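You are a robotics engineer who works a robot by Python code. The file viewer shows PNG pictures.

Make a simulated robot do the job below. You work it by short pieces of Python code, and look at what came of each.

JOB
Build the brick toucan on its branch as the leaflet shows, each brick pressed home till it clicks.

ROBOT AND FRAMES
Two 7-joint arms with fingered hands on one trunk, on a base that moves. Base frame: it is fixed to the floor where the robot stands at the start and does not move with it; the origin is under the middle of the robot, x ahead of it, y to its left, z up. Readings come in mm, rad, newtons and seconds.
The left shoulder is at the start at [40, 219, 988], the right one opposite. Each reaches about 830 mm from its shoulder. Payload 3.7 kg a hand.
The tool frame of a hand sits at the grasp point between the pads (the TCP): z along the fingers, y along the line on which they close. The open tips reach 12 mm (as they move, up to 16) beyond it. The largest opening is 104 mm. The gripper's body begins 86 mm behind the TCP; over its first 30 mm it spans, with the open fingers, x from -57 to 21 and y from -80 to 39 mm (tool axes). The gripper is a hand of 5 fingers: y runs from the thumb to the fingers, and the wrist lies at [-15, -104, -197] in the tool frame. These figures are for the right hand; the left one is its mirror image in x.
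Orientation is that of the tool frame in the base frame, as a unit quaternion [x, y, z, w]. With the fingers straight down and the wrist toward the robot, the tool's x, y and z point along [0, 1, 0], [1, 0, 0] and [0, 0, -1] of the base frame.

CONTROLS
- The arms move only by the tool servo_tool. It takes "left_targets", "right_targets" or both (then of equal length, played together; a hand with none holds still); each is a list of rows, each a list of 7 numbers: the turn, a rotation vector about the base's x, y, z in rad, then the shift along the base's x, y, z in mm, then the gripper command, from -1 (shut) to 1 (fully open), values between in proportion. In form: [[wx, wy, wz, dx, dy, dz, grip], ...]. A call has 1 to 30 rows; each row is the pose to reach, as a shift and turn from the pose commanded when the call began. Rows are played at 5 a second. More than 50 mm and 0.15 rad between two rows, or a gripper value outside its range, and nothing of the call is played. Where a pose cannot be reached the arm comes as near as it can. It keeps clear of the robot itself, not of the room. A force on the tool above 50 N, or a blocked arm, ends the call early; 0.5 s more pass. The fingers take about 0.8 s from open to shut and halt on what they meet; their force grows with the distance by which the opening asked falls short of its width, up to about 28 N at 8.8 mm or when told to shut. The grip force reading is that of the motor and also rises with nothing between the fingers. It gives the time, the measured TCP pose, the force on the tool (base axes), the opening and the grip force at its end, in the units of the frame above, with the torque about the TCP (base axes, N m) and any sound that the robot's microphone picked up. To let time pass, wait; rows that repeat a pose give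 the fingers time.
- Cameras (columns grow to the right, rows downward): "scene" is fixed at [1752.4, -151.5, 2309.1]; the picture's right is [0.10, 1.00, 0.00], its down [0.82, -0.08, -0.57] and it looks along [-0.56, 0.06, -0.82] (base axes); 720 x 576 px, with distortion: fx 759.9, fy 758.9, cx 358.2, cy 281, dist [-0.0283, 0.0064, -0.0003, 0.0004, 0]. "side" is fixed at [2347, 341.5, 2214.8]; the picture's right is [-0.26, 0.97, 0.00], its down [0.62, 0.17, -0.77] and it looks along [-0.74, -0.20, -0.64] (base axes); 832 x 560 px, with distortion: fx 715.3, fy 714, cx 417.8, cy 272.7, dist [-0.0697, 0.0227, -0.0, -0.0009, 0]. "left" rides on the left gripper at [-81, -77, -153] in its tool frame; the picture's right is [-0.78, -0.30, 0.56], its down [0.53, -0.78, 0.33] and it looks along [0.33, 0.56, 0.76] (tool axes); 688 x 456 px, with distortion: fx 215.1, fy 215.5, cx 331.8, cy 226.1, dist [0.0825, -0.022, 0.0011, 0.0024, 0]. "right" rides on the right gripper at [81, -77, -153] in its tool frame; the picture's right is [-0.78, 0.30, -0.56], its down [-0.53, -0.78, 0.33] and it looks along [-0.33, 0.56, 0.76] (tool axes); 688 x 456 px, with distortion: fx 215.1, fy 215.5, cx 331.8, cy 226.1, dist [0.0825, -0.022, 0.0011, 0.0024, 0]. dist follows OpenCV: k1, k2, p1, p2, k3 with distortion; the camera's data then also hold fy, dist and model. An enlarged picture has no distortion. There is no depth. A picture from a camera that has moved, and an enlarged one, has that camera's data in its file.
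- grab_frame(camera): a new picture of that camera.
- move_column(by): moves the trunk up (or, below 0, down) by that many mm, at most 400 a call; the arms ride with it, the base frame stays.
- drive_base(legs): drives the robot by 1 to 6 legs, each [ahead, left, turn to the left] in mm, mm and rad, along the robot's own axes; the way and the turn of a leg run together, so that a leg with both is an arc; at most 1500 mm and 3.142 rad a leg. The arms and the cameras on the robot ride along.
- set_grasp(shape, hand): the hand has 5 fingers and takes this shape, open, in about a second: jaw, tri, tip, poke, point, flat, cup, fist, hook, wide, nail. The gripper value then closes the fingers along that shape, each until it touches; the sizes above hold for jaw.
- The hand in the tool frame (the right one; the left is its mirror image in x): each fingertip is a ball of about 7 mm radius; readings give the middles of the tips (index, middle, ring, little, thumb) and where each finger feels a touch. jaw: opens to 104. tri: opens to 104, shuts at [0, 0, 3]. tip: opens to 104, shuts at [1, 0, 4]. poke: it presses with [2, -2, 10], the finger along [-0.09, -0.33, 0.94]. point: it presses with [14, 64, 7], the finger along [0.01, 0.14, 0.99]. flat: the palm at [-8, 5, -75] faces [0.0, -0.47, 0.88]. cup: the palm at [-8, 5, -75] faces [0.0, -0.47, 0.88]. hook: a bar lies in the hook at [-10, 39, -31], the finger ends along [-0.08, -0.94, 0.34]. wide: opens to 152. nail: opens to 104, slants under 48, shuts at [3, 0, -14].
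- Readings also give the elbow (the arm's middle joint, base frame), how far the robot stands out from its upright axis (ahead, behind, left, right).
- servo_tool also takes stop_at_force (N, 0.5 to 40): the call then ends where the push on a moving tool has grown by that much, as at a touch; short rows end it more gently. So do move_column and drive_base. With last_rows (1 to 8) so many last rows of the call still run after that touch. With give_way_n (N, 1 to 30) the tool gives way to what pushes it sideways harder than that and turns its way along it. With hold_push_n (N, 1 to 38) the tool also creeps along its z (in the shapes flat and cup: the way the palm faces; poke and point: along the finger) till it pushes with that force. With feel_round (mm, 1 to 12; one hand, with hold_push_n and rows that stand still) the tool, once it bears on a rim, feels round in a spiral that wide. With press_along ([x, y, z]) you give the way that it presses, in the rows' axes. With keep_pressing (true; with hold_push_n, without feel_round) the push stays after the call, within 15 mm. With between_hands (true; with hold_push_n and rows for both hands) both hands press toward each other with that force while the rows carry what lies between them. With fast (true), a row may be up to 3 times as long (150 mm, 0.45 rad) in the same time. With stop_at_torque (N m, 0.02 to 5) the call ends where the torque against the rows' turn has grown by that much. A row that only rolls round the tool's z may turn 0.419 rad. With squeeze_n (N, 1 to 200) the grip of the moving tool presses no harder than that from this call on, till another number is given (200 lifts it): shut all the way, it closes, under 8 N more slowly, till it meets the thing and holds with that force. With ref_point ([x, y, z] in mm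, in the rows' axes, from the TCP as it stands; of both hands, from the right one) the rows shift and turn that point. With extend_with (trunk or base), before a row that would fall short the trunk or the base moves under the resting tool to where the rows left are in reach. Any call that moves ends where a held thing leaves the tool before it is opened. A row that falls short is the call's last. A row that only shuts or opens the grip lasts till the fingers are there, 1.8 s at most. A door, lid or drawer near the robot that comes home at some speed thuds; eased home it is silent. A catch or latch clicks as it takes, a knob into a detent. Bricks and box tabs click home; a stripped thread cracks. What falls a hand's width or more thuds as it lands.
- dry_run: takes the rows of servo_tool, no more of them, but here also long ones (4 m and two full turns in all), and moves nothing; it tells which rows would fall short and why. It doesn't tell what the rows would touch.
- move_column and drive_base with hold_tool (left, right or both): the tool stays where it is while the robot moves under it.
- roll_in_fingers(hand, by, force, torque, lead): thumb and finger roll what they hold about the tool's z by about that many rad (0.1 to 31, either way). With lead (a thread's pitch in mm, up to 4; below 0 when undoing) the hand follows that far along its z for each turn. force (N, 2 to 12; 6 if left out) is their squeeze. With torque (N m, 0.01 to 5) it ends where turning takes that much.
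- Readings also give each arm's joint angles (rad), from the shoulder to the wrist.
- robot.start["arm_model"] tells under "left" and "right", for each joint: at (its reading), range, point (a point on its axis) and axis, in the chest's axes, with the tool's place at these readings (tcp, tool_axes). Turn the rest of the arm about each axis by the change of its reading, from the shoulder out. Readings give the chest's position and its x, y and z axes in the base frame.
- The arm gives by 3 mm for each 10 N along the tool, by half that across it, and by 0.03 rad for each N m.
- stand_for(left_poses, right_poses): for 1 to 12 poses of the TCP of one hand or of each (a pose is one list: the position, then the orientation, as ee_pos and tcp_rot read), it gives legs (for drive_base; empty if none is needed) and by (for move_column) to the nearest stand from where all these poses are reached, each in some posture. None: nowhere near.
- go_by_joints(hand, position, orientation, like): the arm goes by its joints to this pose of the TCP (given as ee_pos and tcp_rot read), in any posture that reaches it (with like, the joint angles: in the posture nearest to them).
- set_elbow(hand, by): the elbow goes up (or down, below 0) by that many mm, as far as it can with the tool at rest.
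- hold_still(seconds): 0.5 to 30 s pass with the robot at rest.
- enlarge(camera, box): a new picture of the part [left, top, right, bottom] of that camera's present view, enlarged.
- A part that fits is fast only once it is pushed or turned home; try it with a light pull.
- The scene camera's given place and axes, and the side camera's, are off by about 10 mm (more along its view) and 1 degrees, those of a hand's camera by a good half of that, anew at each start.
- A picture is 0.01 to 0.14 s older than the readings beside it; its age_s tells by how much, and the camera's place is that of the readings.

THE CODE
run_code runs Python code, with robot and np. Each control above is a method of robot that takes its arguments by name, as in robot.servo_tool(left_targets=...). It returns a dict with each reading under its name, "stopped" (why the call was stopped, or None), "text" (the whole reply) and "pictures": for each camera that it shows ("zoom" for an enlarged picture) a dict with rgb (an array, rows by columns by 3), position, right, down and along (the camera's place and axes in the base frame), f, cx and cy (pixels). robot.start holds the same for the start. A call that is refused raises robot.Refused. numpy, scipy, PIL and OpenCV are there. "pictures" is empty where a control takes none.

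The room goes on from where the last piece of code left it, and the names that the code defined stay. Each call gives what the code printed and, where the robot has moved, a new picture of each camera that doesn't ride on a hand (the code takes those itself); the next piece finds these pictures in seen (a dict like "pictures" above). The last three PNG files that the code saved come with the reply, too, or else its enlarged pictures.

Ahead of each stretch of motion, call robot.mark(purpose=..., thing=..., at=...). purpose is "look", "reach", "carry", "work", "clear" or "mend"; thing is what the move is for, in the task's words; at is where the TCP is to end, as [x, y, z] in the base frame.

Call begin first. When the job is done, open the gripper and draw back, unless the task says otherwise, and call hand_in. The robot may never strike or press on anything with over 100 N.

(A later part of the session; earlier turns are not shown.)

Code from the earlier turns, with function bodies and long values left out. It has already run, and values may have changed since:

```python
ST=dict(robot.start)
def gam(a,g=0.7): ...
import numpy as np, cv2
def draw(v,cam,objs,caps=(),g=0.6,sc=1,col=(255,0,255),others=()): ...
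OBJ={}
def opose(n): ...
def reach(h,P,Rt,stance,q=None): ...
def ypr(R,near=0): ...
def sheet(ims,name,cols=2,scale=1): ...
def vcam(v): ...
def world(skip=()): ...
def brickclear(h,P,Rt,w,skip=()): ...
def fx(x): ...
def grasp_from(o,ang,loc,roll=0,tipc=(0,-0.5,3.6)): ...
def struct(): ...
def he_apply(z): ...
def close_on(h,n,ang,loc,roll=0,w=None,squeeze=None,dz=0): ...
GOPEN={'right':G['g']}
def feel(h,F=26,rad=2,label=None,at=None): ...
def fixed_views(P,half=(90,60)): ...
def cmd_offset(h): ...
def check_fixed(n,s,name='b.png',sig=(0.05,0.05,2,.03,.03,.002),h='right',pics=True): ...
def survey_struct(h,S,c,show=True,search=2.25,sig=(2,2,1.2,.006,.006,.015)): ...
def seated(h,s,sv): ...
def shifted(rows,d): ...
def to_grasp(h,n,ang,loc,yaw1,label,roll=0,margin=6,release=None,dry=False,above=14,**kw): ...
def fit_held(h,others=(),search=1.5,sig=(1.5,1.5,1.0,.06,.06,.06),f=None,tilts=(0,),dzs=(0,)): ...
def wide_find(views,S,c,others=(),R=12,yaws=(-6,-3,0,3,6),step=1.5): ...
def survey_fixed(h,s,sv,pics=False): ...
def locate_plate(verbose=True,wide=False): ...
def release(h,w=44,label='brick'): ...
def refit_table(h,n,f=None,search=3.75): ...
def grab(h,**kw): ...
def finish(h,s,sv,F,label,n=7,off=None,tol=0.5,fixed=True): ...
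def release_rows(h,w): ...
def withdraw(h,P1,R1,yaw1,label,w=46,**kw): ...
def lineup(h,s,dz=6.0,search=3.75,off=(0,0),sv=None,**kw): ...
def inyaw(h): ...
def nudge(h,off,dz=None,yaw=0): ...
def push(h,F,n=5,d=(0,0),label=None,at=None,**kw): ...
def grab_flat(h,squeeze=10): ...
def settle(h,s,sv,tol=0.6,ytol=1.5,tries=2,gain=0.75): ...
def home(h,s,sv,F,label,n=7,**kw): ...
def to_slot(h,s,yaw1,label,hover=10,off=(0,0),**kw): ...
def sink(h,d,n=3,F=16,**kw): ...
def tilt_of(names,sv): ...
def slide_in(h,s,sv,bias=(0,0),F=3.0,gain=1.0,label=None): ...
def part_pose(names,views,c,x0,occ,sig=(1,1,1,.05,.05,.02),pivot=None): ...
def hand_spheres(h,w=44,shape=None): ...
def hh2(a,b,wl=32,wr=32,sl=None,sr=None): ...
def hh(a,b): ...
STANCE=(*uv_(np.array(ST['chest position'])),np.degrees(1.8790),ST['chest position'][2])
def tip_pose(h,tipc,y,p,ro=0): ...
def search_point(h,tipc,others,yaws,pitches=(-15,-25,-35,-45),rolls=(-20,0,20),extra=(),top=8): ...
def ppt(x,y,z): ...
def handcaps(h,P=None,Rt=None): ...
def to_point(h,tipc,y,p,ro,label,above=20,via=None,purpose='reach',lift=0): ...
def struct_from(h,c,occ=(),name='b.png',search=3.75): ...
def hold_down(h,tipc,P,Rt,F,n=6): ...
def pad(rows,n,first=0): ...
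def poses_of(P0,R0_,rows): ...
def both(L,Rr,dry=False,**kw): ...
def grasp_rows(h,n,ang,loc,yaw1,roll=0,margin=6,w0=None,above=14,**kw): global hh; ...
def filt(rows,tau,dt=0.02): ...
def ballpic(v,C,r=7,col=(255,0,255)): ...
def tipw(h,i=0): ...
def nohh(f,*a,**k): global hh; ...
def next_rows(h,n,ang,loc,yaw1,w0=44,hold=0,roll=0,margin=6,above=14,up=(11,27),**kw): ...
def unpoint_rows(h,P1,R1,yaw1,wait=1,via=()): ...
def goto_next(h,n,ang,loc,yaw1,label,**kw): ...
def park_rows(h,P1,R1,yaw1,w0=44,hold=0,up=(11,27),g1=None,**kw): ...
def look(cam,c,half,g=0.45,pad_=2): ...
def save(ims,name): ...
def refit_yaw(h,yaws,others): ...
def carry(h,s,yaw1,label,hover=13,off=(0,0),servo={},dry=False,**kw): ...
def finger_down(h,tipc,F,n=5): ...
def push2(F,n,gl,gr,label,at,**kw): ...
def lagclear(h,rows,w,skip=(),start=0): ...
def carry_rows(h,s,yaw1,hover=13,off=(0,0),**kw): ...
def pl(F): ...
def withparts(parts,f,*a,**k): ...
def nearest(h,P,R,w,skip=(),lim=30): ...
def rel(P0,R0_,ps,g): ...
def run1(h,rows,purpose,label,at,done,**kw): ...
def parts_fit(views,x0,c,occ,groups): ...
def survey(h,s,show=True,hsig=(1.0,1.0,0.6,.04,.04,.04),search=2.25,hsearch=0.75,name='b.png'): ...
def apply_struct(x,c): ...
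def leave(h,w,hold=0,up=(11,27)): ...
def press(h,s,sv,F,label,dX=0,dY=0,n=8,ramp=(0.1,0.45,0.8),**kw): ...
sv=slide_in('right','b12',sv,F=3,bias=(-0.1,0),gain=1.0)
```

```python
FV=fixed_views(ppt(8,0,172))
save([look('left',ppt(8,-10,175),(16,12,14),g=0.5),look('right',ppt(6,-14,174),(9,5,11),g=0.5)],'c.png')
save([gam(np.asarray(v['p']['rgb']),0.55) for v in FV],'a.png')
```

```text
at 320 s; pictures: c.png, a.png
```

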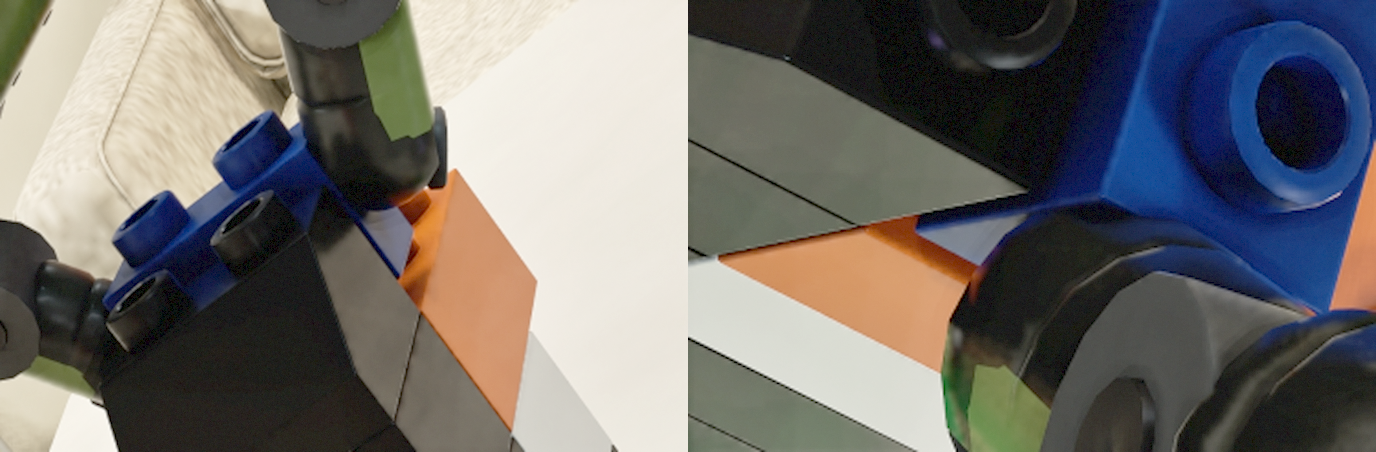

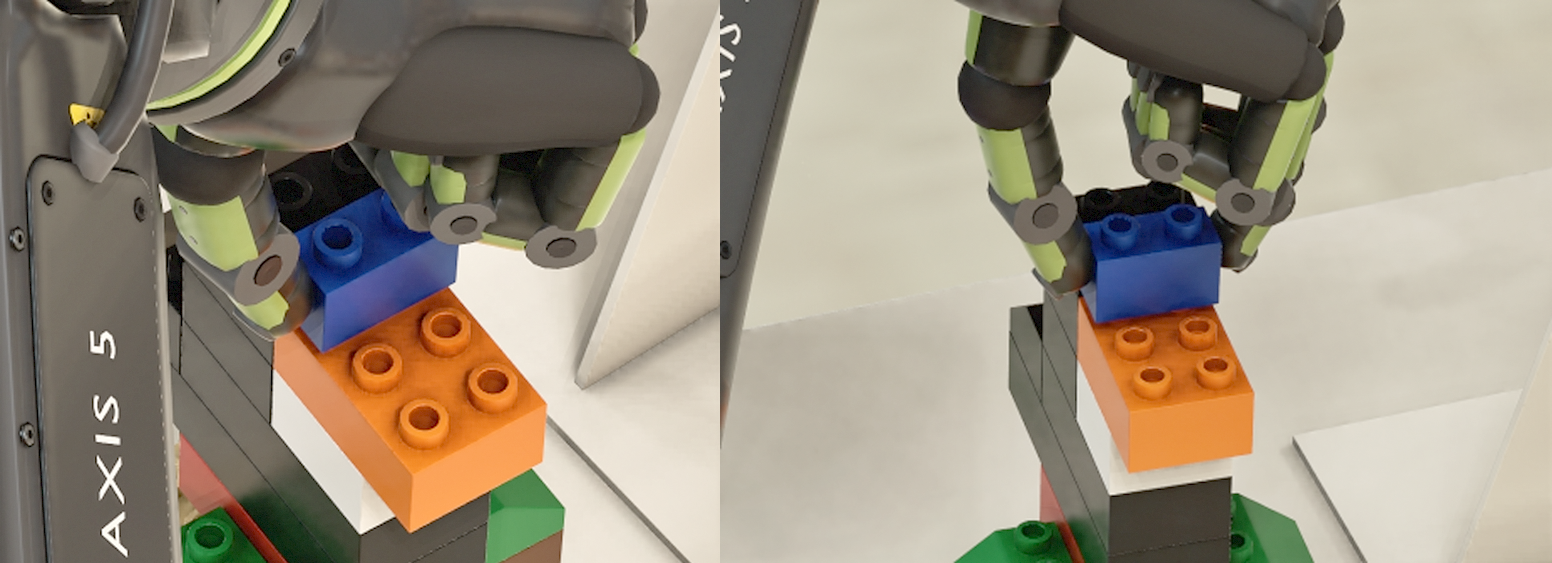

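```python
apply_struct(sv['x'],sv['c'])
sv=slide_in('right','b12',sv,F=2.0,bias=(-0.9,0.0),gain=1.0); print(pl(ST['right_force']))
```

```text
t 321.0 stop: None | pos [696.4, -3.5, 925.1] F [0.8, 0.8, 1.9] T [0.01, -0.02, 0.03] w 27.6 ff 11.4 {}
[] None [1.6, 19.2, 3.6] [0.9, -21.5, 2.1]
held 0 0 [-0.22, 0.12, 0.1, 0.56, -1.72, -0.8] {'n': 79, 'inl': 0.87, 'sd': [0.24, 0.58, 0.72, 0.62, 0.61, 0.46]} in tool [-0.83 -2.29 16.16]
top [-0.79, 0.25, -0.34, 0.53, -0.24, -0.06] {'n': 1136, 'inl': 0.67, 'sd': [0.03, 0.06, 0.12, 0.05, 0.05, 0.04]} 
 brick off seat (plate XYZ) [-0.12 -0.05  3.28] turn [-0.4  -0.64 -0.18]
[1.1 0.3 1.9]
at 321 s; pictures: scene, side, b.png
```

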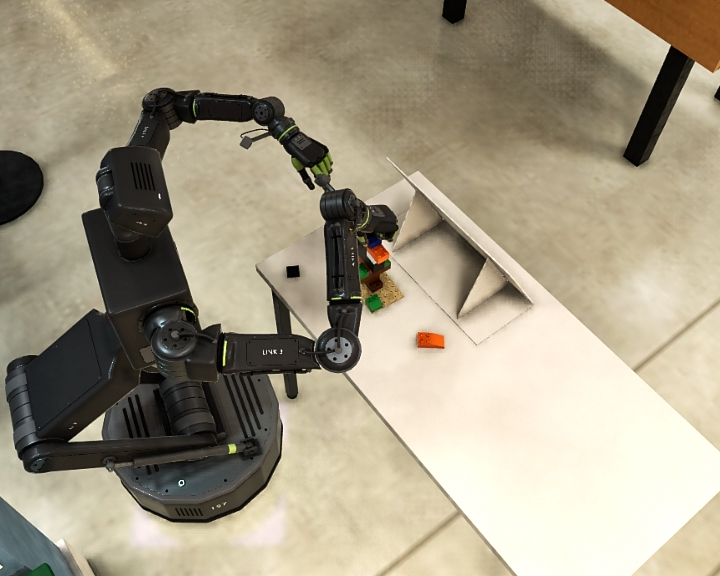

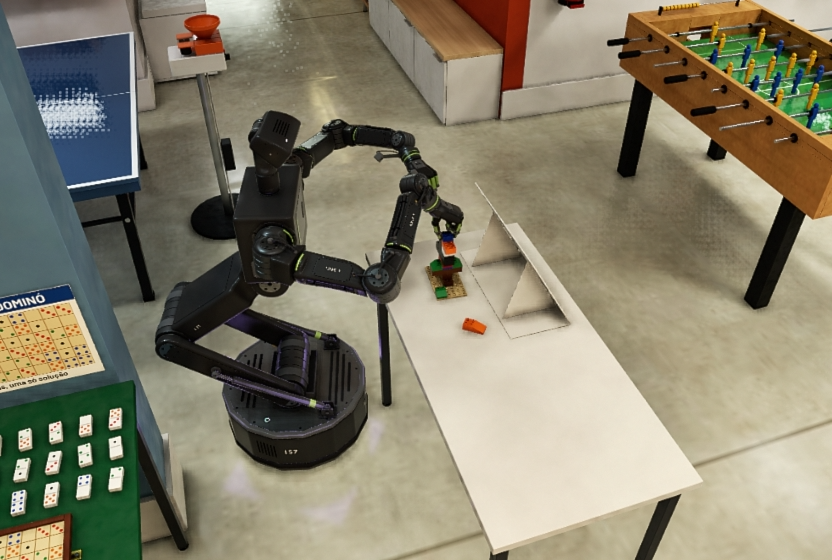

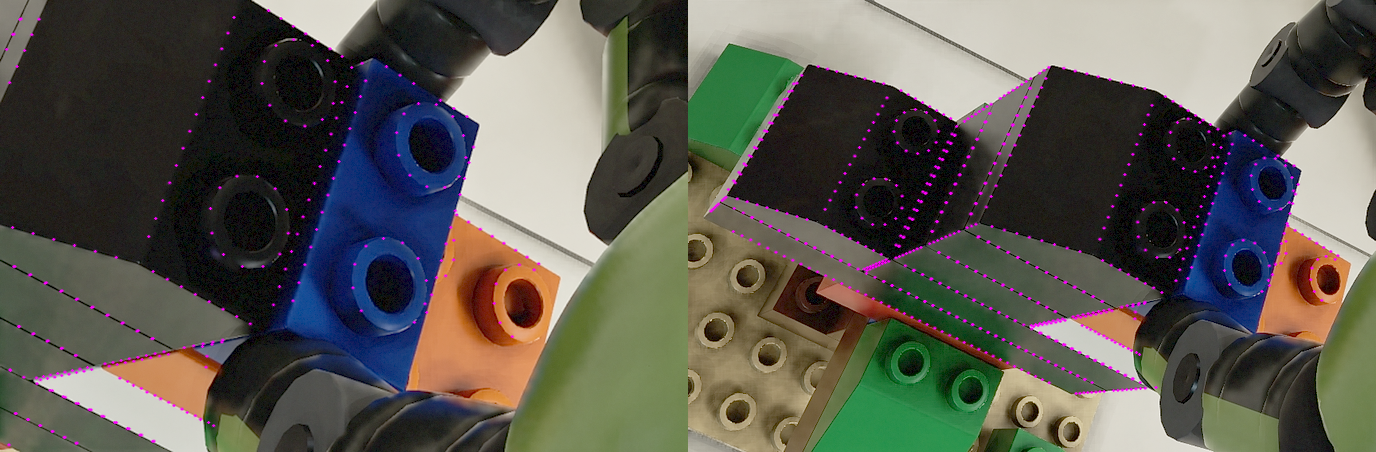

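```python
apply_struct(sv['x'],sv['c'])
sv=press('right','b12',sv,10,'blue 1x2 brick',dX=1.1,dY=-0.1,squeeze_n=14,n=7,ramp=(0.3,0.7))
```

```text
t 322.6 stop: None | pos [696.1, -4.1, 921.3] F [0.5, 0.1, 8.9] T [-0.04, -0.03, 0.08] w 26.7 ff 13.7 {'heard': 'click'}
['heard: click'] [0.09, -0.32, 7.83] [0.1, 18.3, 3.6] [1.0, -21.8, 2.5]
force on tool, plate axes [ 0.5 -0.2  8.9] [-0.1 -0.3  7.8]
held 0 0 [0.58, 0.77, -0.14, 0.33, 0.62, -0.55] {'n': 78, 'inl': 0.9, 'sd': [0.3, 0.75, 0.91, 0.8, 0.54, 0.57]} in tool [-1.59 -1.76 16.34]
top [0.68, 0.65, -0.73, 0.51, -0.18, -0.1] {'n': 1071, 'inl': 0.68, 'sd': [0.03, 0.07, 0.13, 0.06, 0.05, 0.04]} 
 brick off seat (plate XYZ) [ 0.42  0.41 -0.72] turn [ 0.44 -0.14 -0.56]
HEARD click
at 323 s; pictures: scene, side, b.png
```

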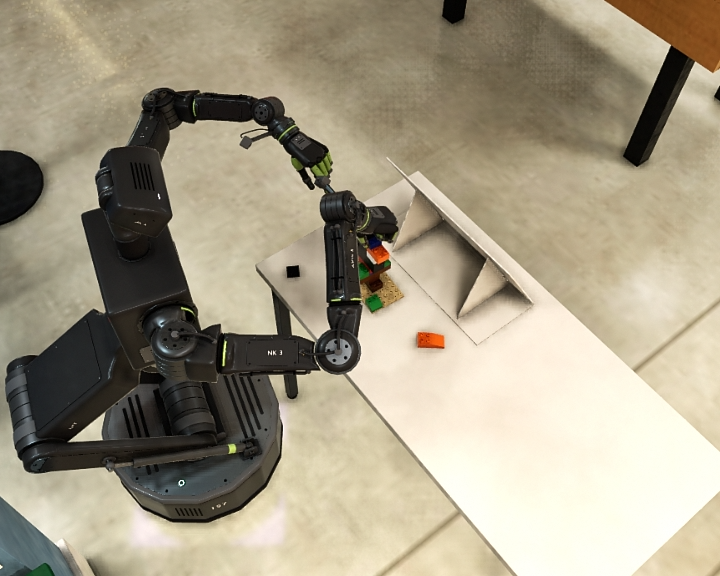

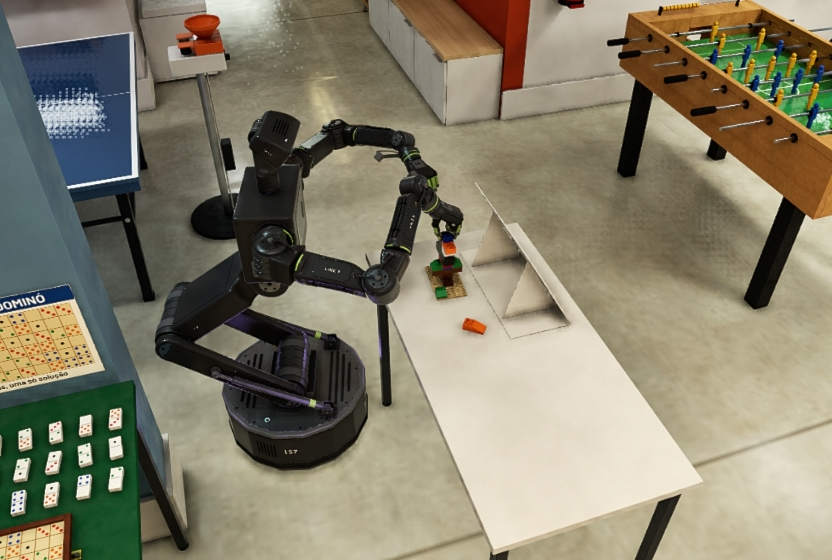

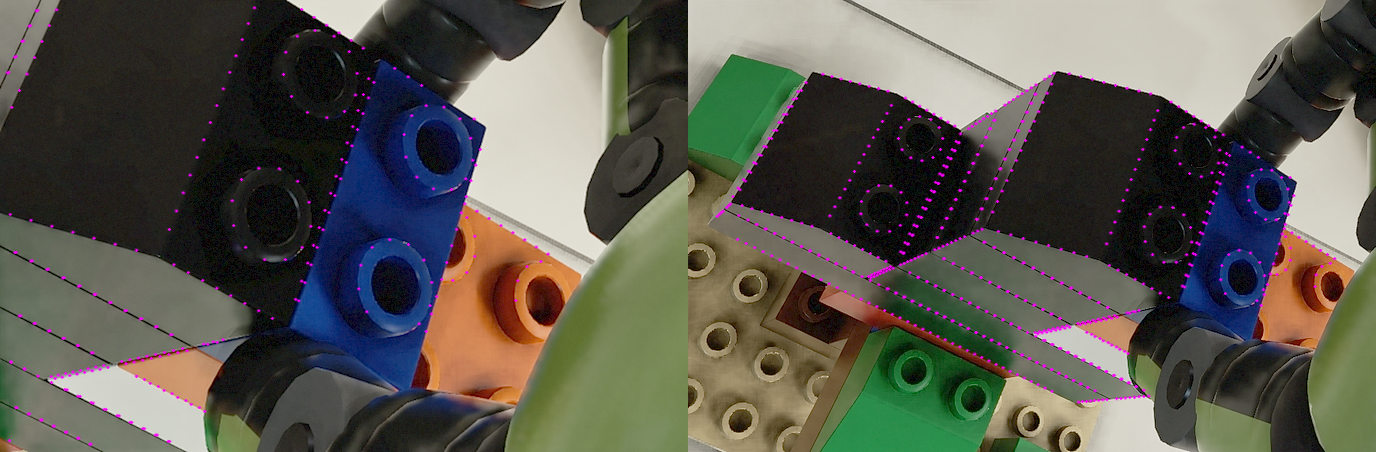

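```python
seated('right','b12',sv); FV=locate_plate(); print(OBJ['os'],OBJ['kp'],'cmd offset, plate axes',pl(cmd_offset('right').mean(0)))
UNL=(-0.3,0.1)
Rr,PgR,doneR=next_rows('right','os',90,(-17,0,14),173,w0=47,up=(12,30),lift=18,need=12,side0=(35,10),mid=[ppt(170,0,205)],side1=(0,-4),drop=50,d1=30)
c=lagclear('right',Rr,46,('os',),40); nearest('right',*grasp_from(opose('os'),90,(-17,0,14),0),44,('os',))
for ang,y in((0,93),(-90,3)):
    P,R=grasp_from(opose('kp'),ang,(0,0,7.2),0); q,e,mg=reach('left',P,R,STANCE); print(ang,ypr(R,y),round(e,1),mg.min().round(2),mg.argmin()+1,round(brickclear('left',P,R,44,('kp',))))
L,PgL,doneL=grasp_rows('left','kp',0,(0,0,7.2),93,margin=5.5,above=12,lift=0,d0=1); L=shifted(L,-cmd_offset('left').mean(0)*0.5)
L=pad(L,len(L)+6,6); L[:6]=[[0,0,0,0,0,0,GOPEN['left']]]*6
both(L,Rr,dry=True)
```

```text
plate [-0.05, 0.04, -0.24, 0.09, -0.31, -0.5] {'n': 4035, 'inl': 0.67, 'sd': [0.08, 0.04, 0.09, 0.02, 0.03, 0.04]} -> [692.95  -7.25] 27.93
{'kind': ('s', 4, 2), 'x': array([874.55, 120.78,   1.45])} {'kind': ('p', 2, 2), 'x': array([ 646.81, -199.99,    1.62])} cmd offset, plate axes [-0.7 -0.4 -4.7]
os yaw 173.3 finger room 94.8
plan rows 10 extra 0 clear [26, 45, 59, 79, 95, 104, 81, 112, 102, 98] leaf 75 other hand 999
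right lagged [4, 4, 6, 12, 18, 27, 39, 44, 53, 64, 75, 85, 92, 98, 102, 108, 113, 108, 103, 101, 99, 99, 98, 98] leaf 75
[]
0 [92.66  0.    0.  ] 0.1 0.14 4 71
-90 [2.66 0.   0.  ] 0.0 0.56 4 81
kp yaw 92.7 finger room 71.3
plan rows 10 extra 0 clear [117, 105, 99, 94, 85, 67, 50, 35, 80, 75] leaf 143 other hand 999
rows 16 hands apart [165, 166, 167, 173, 184, 212, 246, 277, 299, 311, 316, 315, 315, 314, 311, 311]
every row is in reach
at 323 s; pictures: scene, side, 1685_zoom.png, 1686_zoom.png
```

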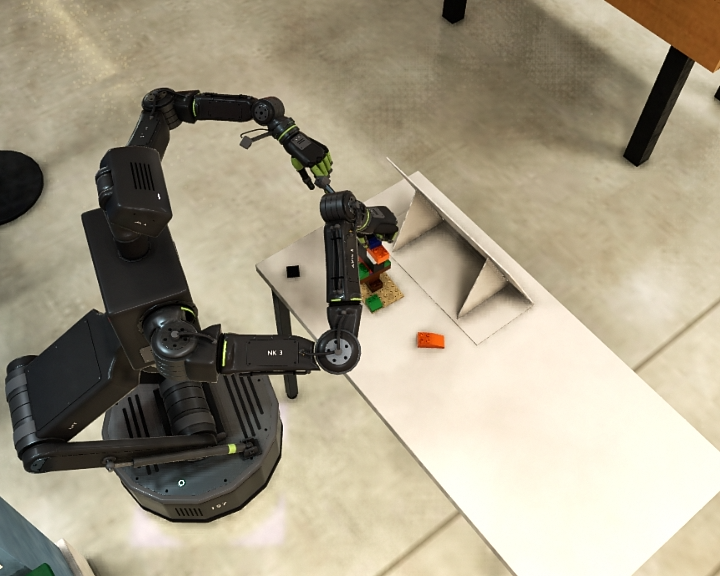

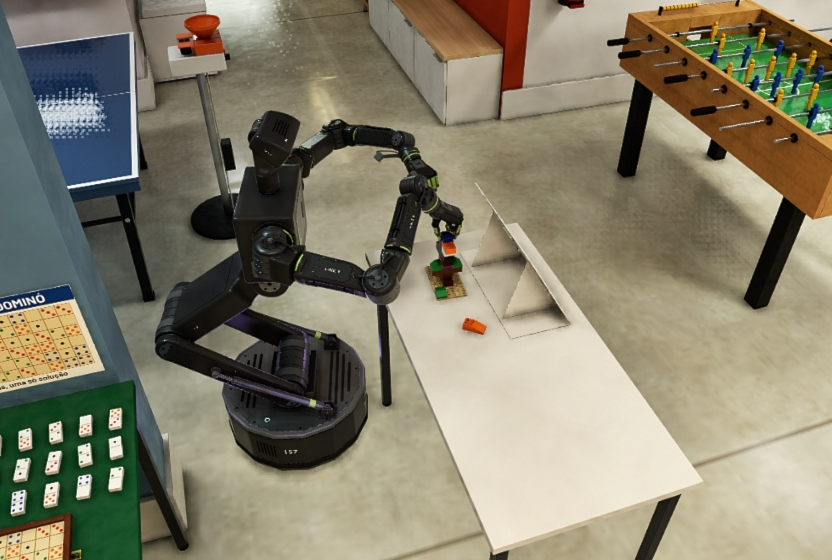

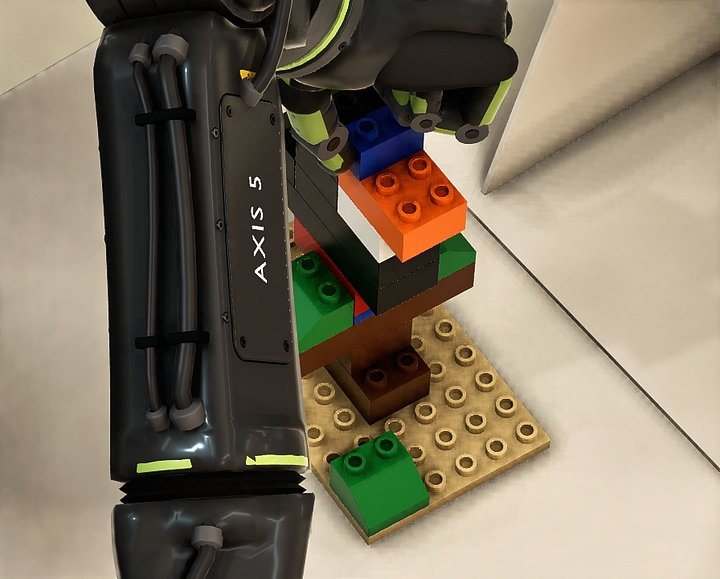

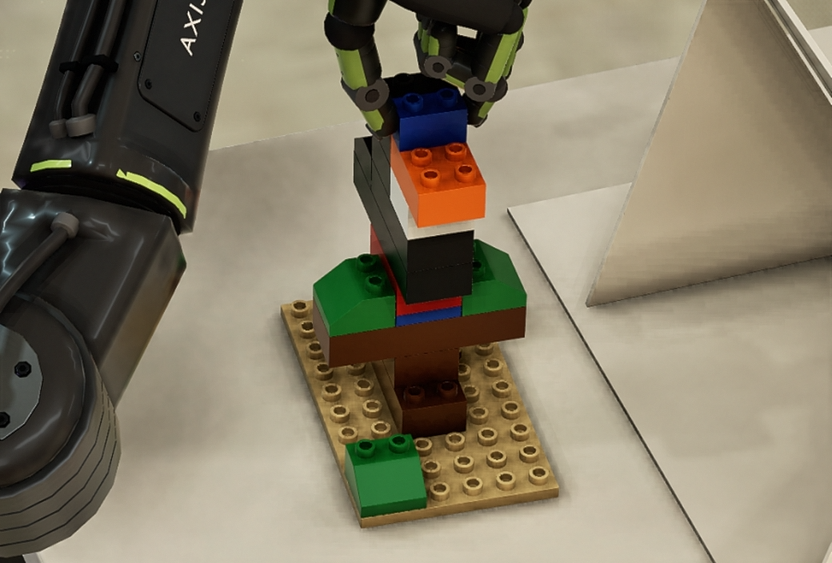

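```python
r=run1('right',Rr,'reach','orange slope (beak)',PgR,doneR); print(r.get('heard'))
FV=locate_plate()
sheet([draw(v,vcam(v),struct(),v['caps'])[:563] for v in FV],'a.png')
```

```text
other hand 166
t 326.0 stop: None | pos [871.5, 104.2, 771.2] F [-0.3, -0.1, -0.3] T [0.0, -0.01, 0.02] w 44.6 ff 0.0 {}
None
plate [-0.03, 0.05, -0.09, 0.15, -0.31, -0.01] {'n': 4382, 'inl': 0.65, 'sd': [0.08, 0.03, 0.1, 0.02, 0.02, 0.04]} -> [692.92  -7.2 ] 27.92
at 326 s; pictures: scene, side, a.png
```

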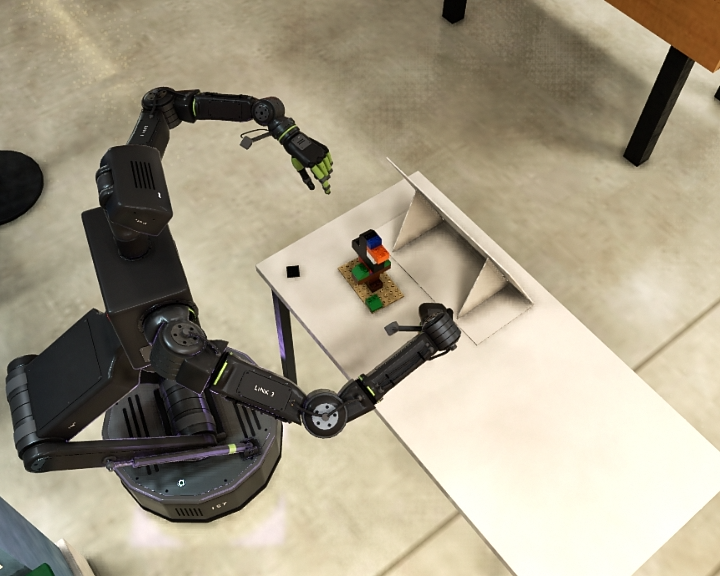

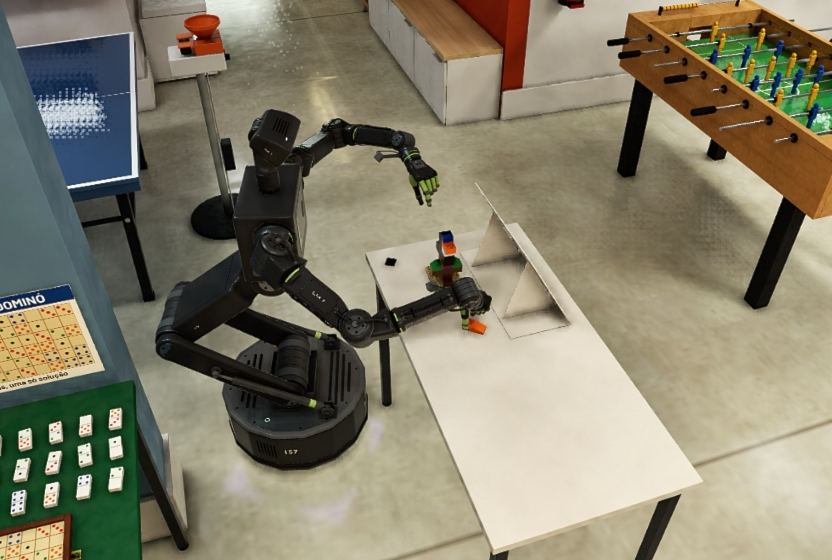

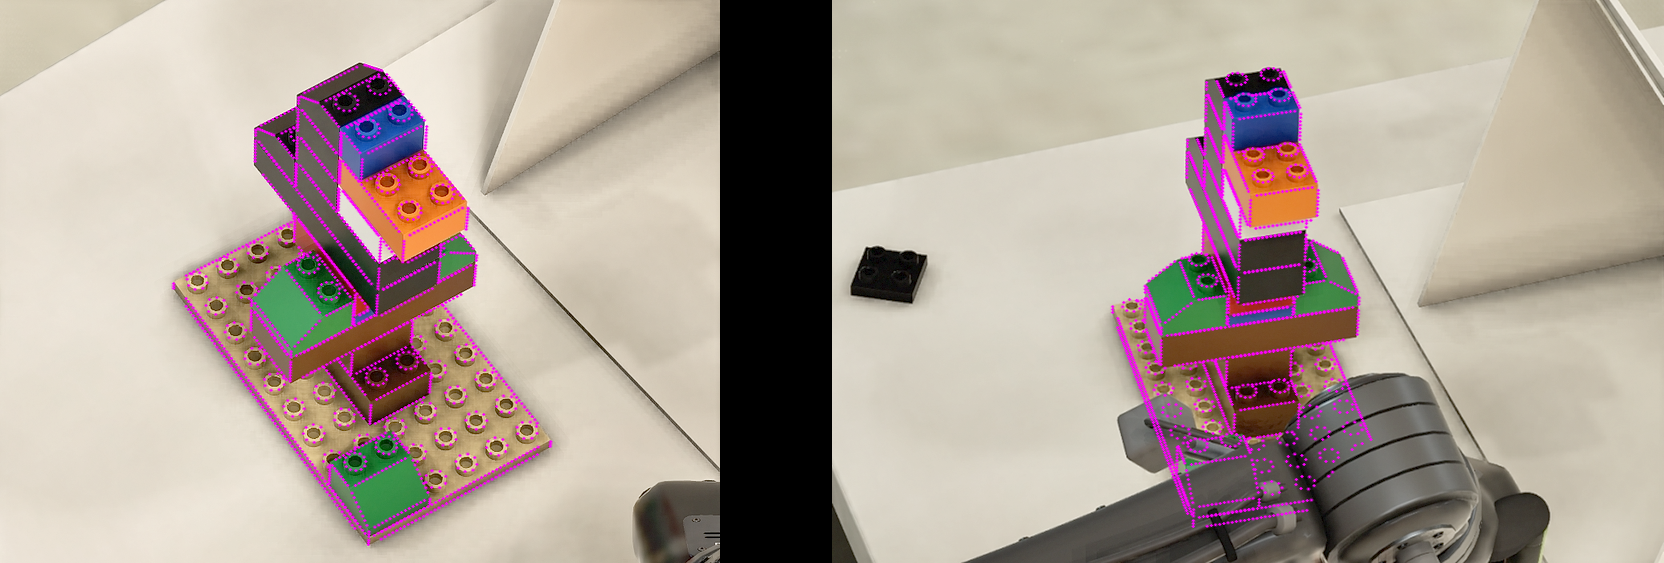

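```python
save([look('right',ppt(16,0,45),(16,30,35),g=0.5),look('right',ppt(16,0,85),(16,30,30),g=0.5)],'c.png')
v,o=grab('right',squeeze=17); print(inyaw('right'))
v,o=fit_held('right',sig=(1.5,1.5,0.7,.03,.03,.06),others=world(),search=1.5); print(inyaw('right'))
sheet([draw(v,vcam(v),[o],v['caps'],g=0.7)],'a.png',cols=1)
Rr,Ps,doneR=carry_rows('right','os',119,hover=15,off=(6,0),lift=80,mid=[ppt(160,0,215)],side1=(14,7),drop=26,need=12)
```

```text
os on table [1.02, 0.2, 0.42, 0.01, 0.05, 0.16] {'n': 191, 'inl': 0.84, 'sd': [0.13, 0.15, 0.26, 0.1, 0.1, 0.14]}
to go (tool axes) [ 0.41  0.28 14.35]
t 328.2 stop: None | pos [871.3, 104.7, 757.0] F [0.3, -0.1, -0.4] T [0.0, -0.02, 0.0] w 27.1 ff 17.0 {}
grasp error (tool axes) [0.45 0.6  0.75] [2.3, 17.9, 4.0] [-0.1, -21.8, 1.9] [[0.5, 13.6, 4.1], None, None, None, [-0.2, -16.1, 2.0]]
held 0 0 [1.43, -0.75, -0.01, -0.43, 0.45, 3.44] {'n': 160, 'inl': 0.75, 'sd': [0.16, 0.2, 0.33, 0.29, 0.31, 0.21]} in tool [-16.88  -1.38  16.93]
-3.55
held 0 0 [-0.03, -0.02, -0.05, -0.1, 0.02, 0.1] {'n': 160, 'inl': 0.77, 'sd': [0.18, 0.23, 0.37, 0.3, 0.32, 0.21]} in tool [-16.83  -1.32  17.01]
-3.65
seat tool [719.28   9.68 923.03] [114.28   0.59  -0.32] finger room at seat 3.5
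plan rows 11 extra 0 clear [107, 119, 120, 113, 108, 94, 73, 47, 32, 13, 6] leaf 73 other hand 999
lagged [99, 100, 102, 107, 113, 116, 120, 116, 112, 109, 104, 96, 84, 70, 55, 41, 31, 25, 20, 14, 10, 8, 7, 7] leaf 70
at 328 s; pictures: scene, side, c.png, a.png
```

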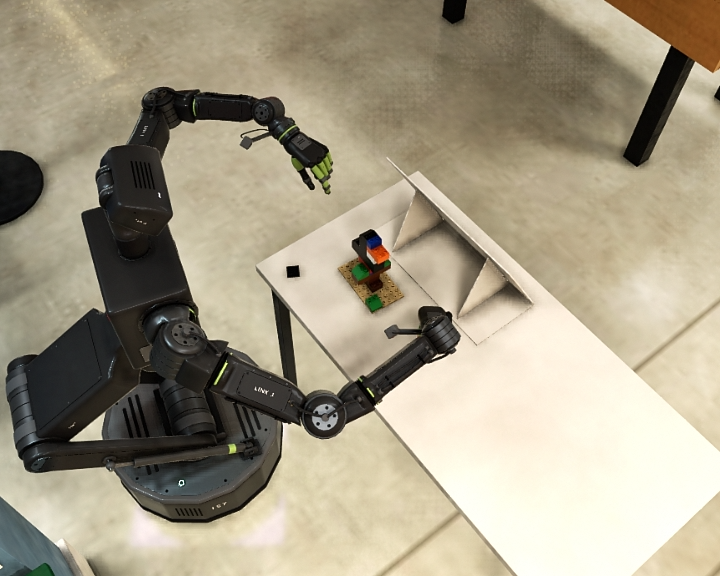

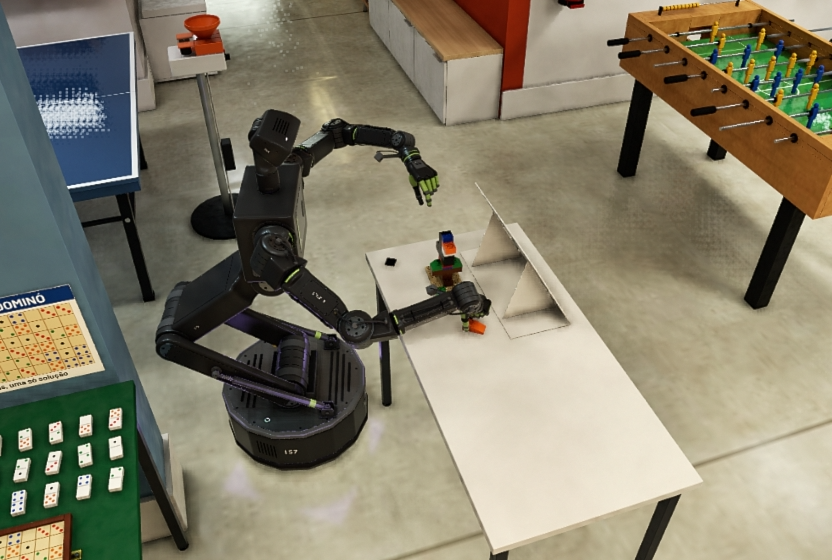

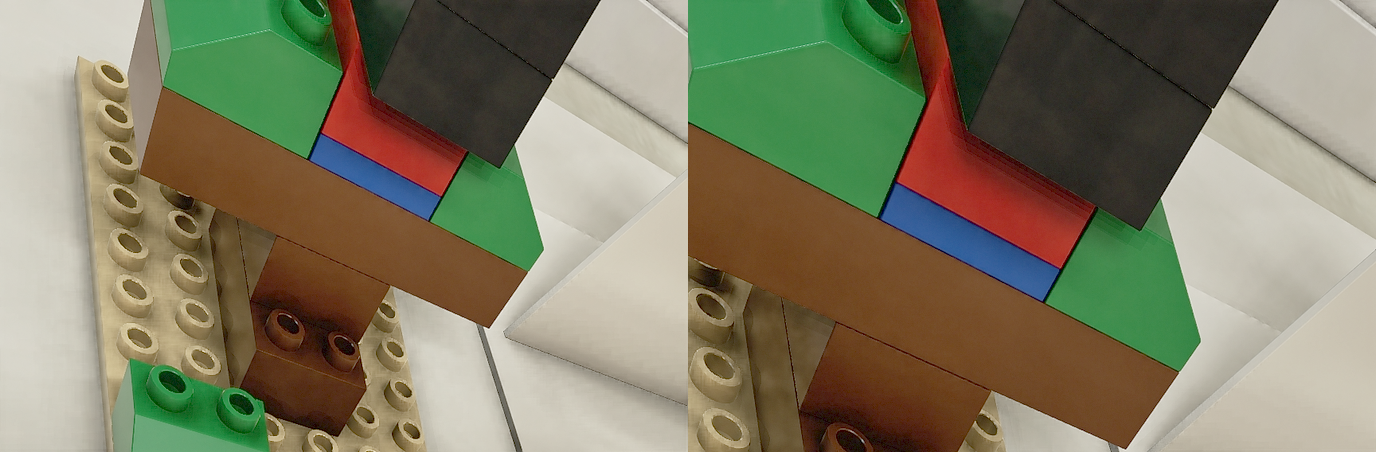

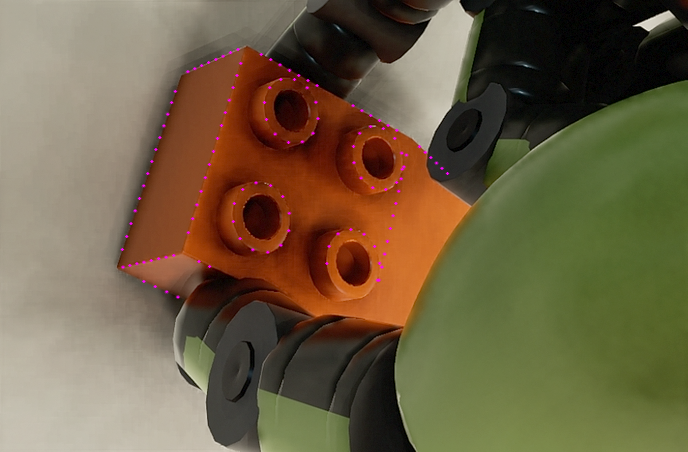

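```python
r=run1('right',Rr,'carry','orange slope (beak)',Ps,doneR)
v,o=fit_held('right',sig=(1.5,1.5,1.0,.06,.06,.1),others=struct(),search=1.5)
sv=survey('right','os',search=3.75,hsearch=0.75); print(inyaw('right'))
```

```text
other hand 192
t 330.9 stop: None | pos [721.2, 13.1, 940.7] F [-0.5, -0.1, -0.8] T [-0.03, 0.03, -0.01] w 26.6 ff 16.7 {}
held 0 0 [-0.46, -0.01, -0.26, -0.16, 0.67, -1.87] {'n': 162, 'inl': 0.82, 'sd': [0.11, 0.26, 0.36, 0.23, 0.26, 0.18]} in tool [-16.19  -1.65  17.47]
held 0 0 [0.03, 0.02, 0.01, 0.06, -0.01, 0.03] {'n': 163, 'inl': 0.85, 'sd': [0.1, 0.23, 0.32, 0.23, 0.27, 0.18]} in tool [-16.23  -1.63  17.46]
top [-1.01, -0.98, -0.56, 0.49, -0.36, 0.53] {'n': 1342, 'inl': 0.74, 'sd': [0.03, 0.06, 0.17, 0.05, 0.05, 0.04]} 
 brick off seat (plate XYZ) [ 5.57  1.27 15.9 ] turn [-0.06  0.88 -2.26]
-1.82
at 331 s; pictures: scene, side, b.png
```

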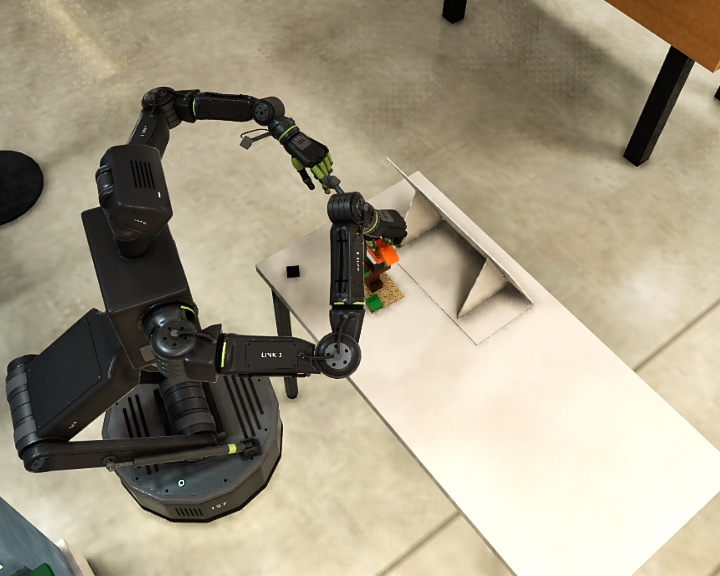

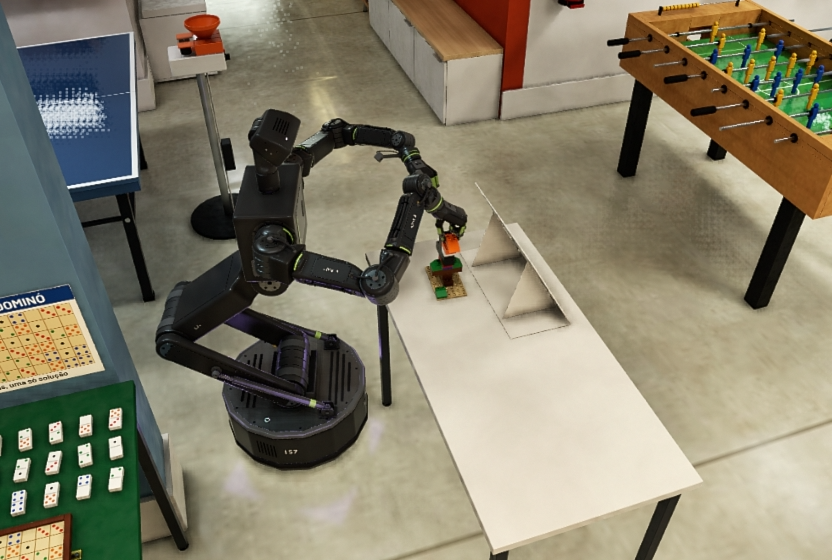

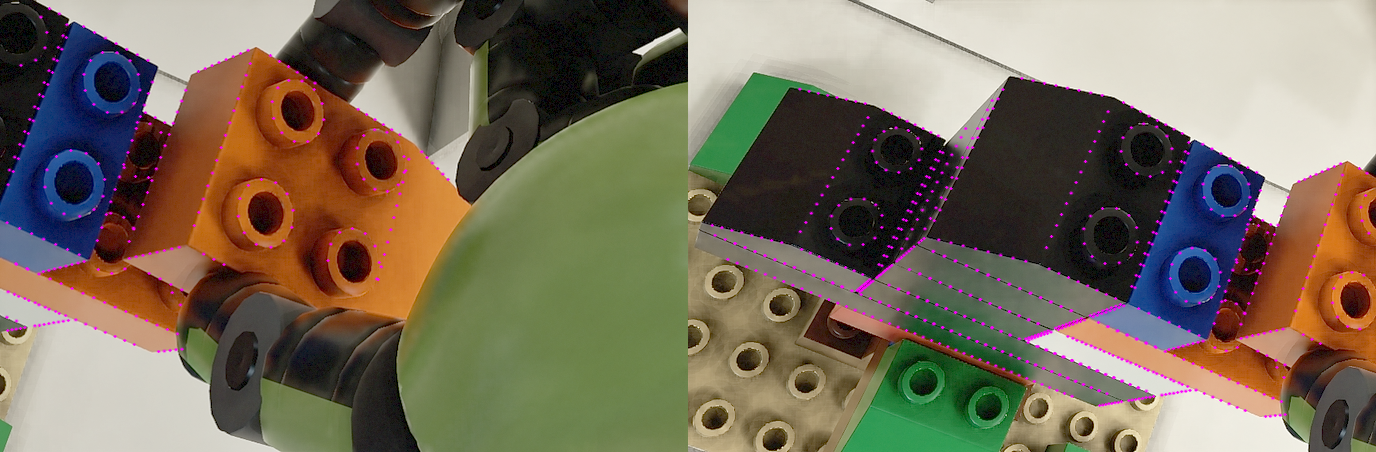

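```python
def at_studs(sv):
    sv=dict(sv); sv['off']=sv['off']+np.cross(np.radians(sv['ang']),[-16,0,0]); print('at the studs',sv['off']); return sv
sv=at_studs(lineup('right','os',dz=6.2,off=(1.0,0),sv=sv)); print(inyaw('right'))
```

```text
t 331.6 stop: None | pos [719.0, 9.0, 929.0] F [0.7, 0.3, 0.6] T [-0.01, -0.03, 0.02] w 26.6 ff 17.1 {}
held 0 0 [0.03, 0.0, 0.01, 0.01, -0.14, -0.08] {'n': 142, 'inl': 0.85, 'sd': [0.12, 0.25, 0.33, 0.24, 0.38, 0.2]} in tool [-16.29  -1.68  17.41]
top [-0.89, 0.85, 0.92, 0.51, -0.2, 0.02] {'n': 1317, 'inl': 0.75, 'sd': [0.03, 0.07, 0.17, 0.06, 0.06, 0.04]} 
 brick off seat (plate XYZ) [ 1.13 -0.12  4.65] turn [-0.1   0.03 -0.32]
at the studs [ 1.13 -0.03  4.66]
-1.74
at 332 s; pictures: scene, side, b.png
```

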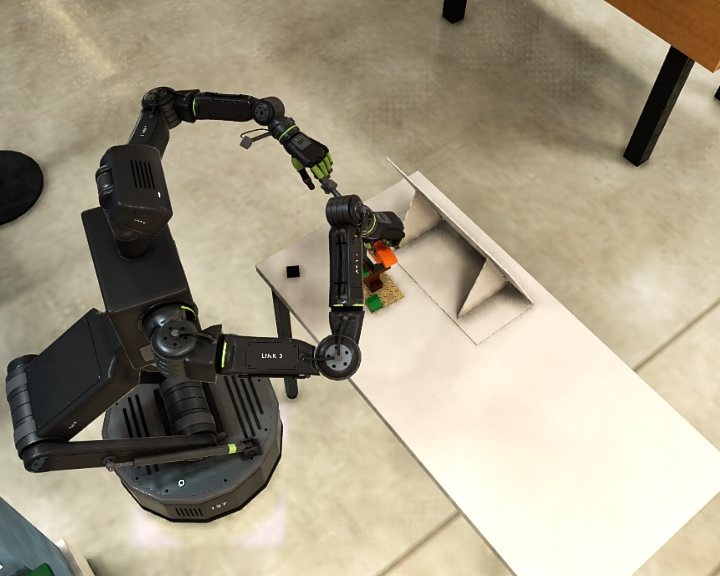

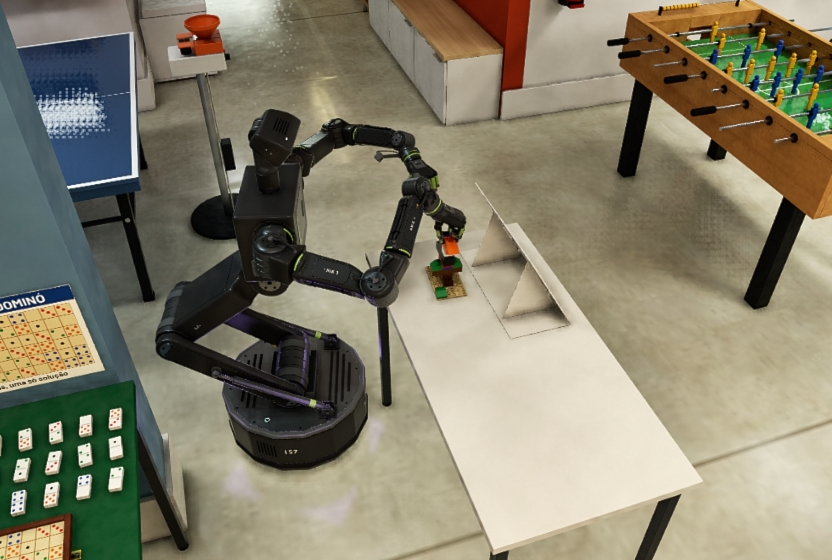

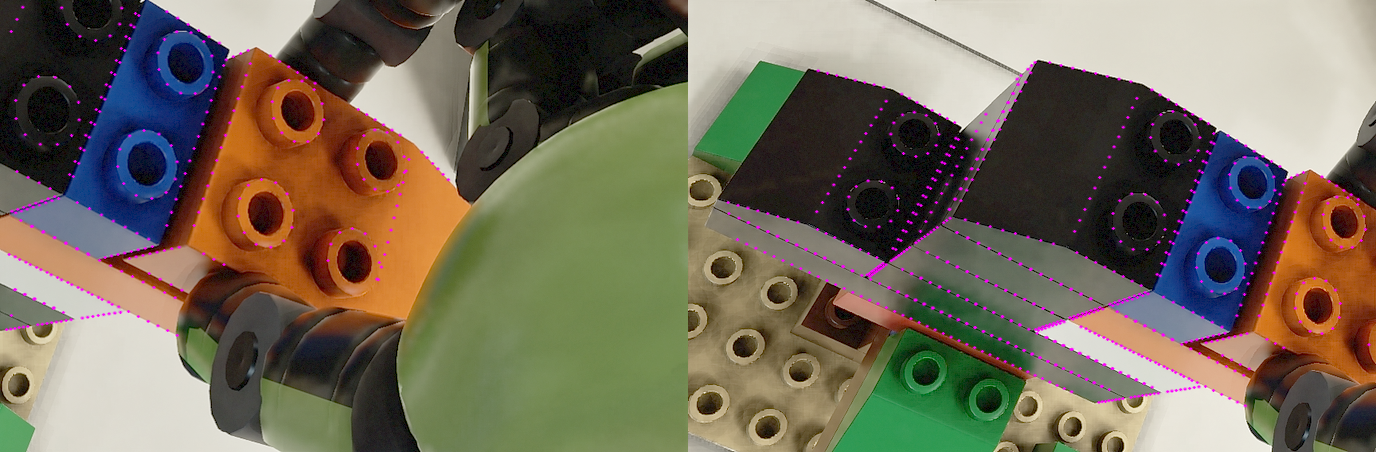

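```python
apply_struct(sv['x'],sv['c'])
sv=at_studs(slide_in('right','os',sv,F=2.2,bias=(-0.5,0.0),gain=1.0,label='orange slope (beak)')); print(pl(ST['right_force']))
```

```text
t 332.4 stop: None | pos [717.3, 9.2, 927.1] F [0.6, 0.4, 1.7] T [-0.03, 0.03, 0.0] w 26.6 ff 16.9 {}
[] None [2.3, 17.9, 4.0] [0.8, -22.3, 3.0]
held 0 0 [0.04, -0.01, 0.22, 0.48, -0.93, 0.23] {'n': 144, 'inl': 0.83, 'sd': [0.16, 0.31, 0.42, 0.25, 0.39, 0.21]} in tool [-16.58  -1.64  16.89]
top [0.95, -0.41, -0.65, 0.55, -0.23, -0.04] {'n': 1330, 'inl': 0.75, 'sd': [0.03, 0.07, 0.17, 0.06, 0.05, 0.04]} 
 brick off seat (plate XYZ) [-0.02 -0.15  4.05] turn [-0.11 -1.05 -0.03]
at the studs [-0.02 -0.14  3.76]
[0.7 0.1 1.7]
at 332 s; pictures: scene, side, b.png
```

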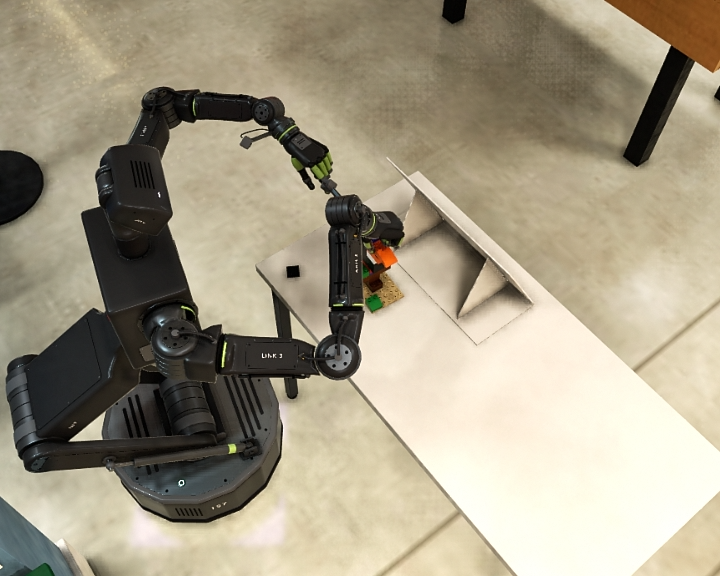

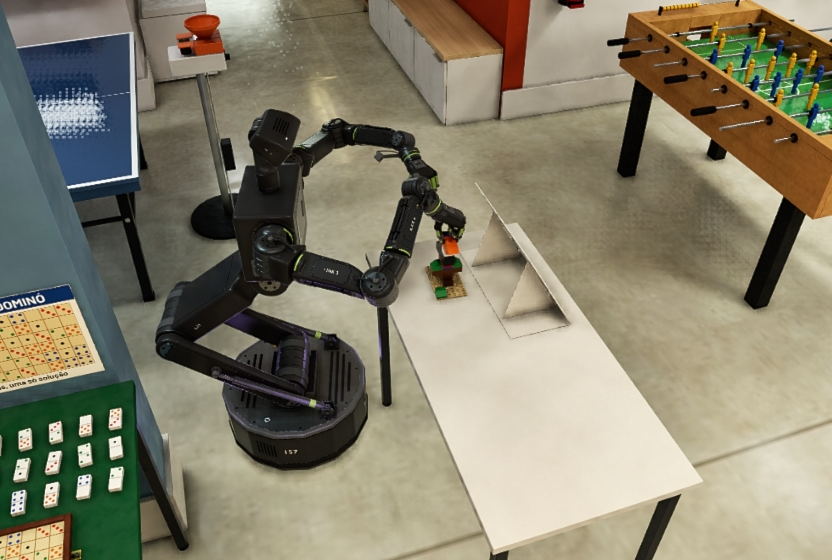

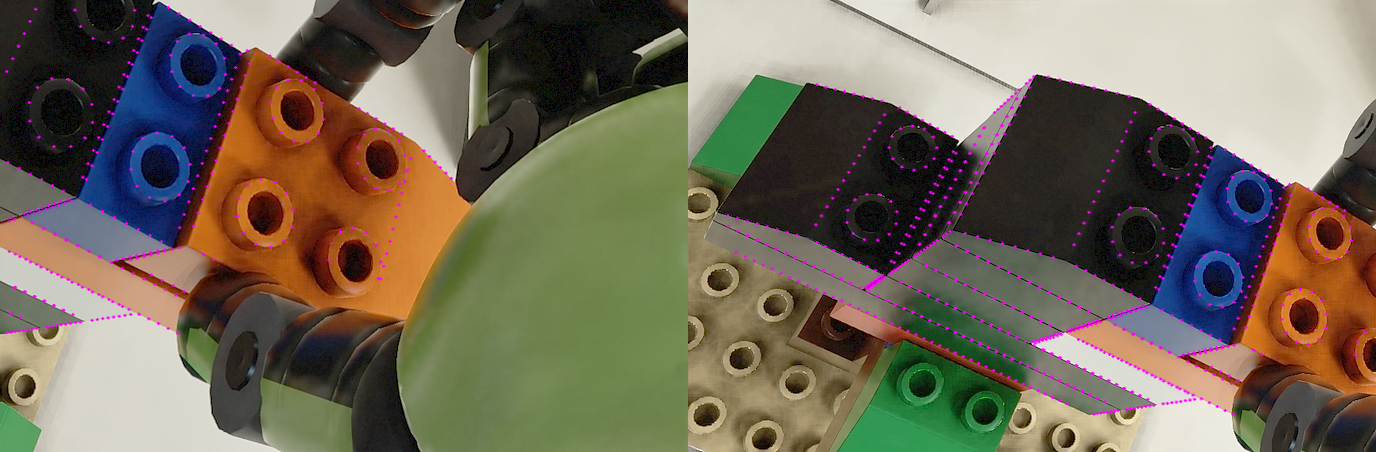

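```python
apply_struct(sv['x'],sv['c'])
sv=at_studs(press('right','os',sv,8.5,'orange slope (beak)',dX=-0.4,dY=-0.1,squeeze_n=19,n=5,ramp=(0.4,0.8)))
print(ST['right_ft_torque'],pl(np.array(ST['right_ft_torque'])*1000))
```

```text
t 333.6 stop: None | pos [718.1, 7.5, 925.9] F [1.5, -1.3, 8.2] T [-0.06, -0.04, 0.05] w 25.8 ff 19.3 {}
[] [1.2, -0.16, 7.05] [0.3, 18.8, 3.8] [1.1, -22.3, 2.1]
force on tool, plate axes [ 0.7 -1.9  8.2] [ 1.  -0.7  7. ]
held 0 0 [0.85, 0.88, 0.71, -0.45, -0.12, -1.66] {'n': 144, 'inl': 0.81, 'sd': [0.17, 0.35, 0.45, 0.27, 0.39, 0.21]} in tool [-17.67  -1.83  16.22]
top [1.06, -0.25, 0.42, 0.18, 0.21, -1.0] {'n': 1348, 'inl': 0.73, 'sd': [0.03, 0.07, 0.16, 0.06, 0.05, 0.04]} 
 brick off seat (plate XYZ) [ 0.02 -0.13  3.4 ] turn [-0.19 -1.49 -0.54]
HEARD None
at the studs [0.02 0.02 2.99]
[-0.06, -0.04, 0.05] [-71.8  -6.6  50. ]
at 334 s; pictures: scene, side, b.png
```

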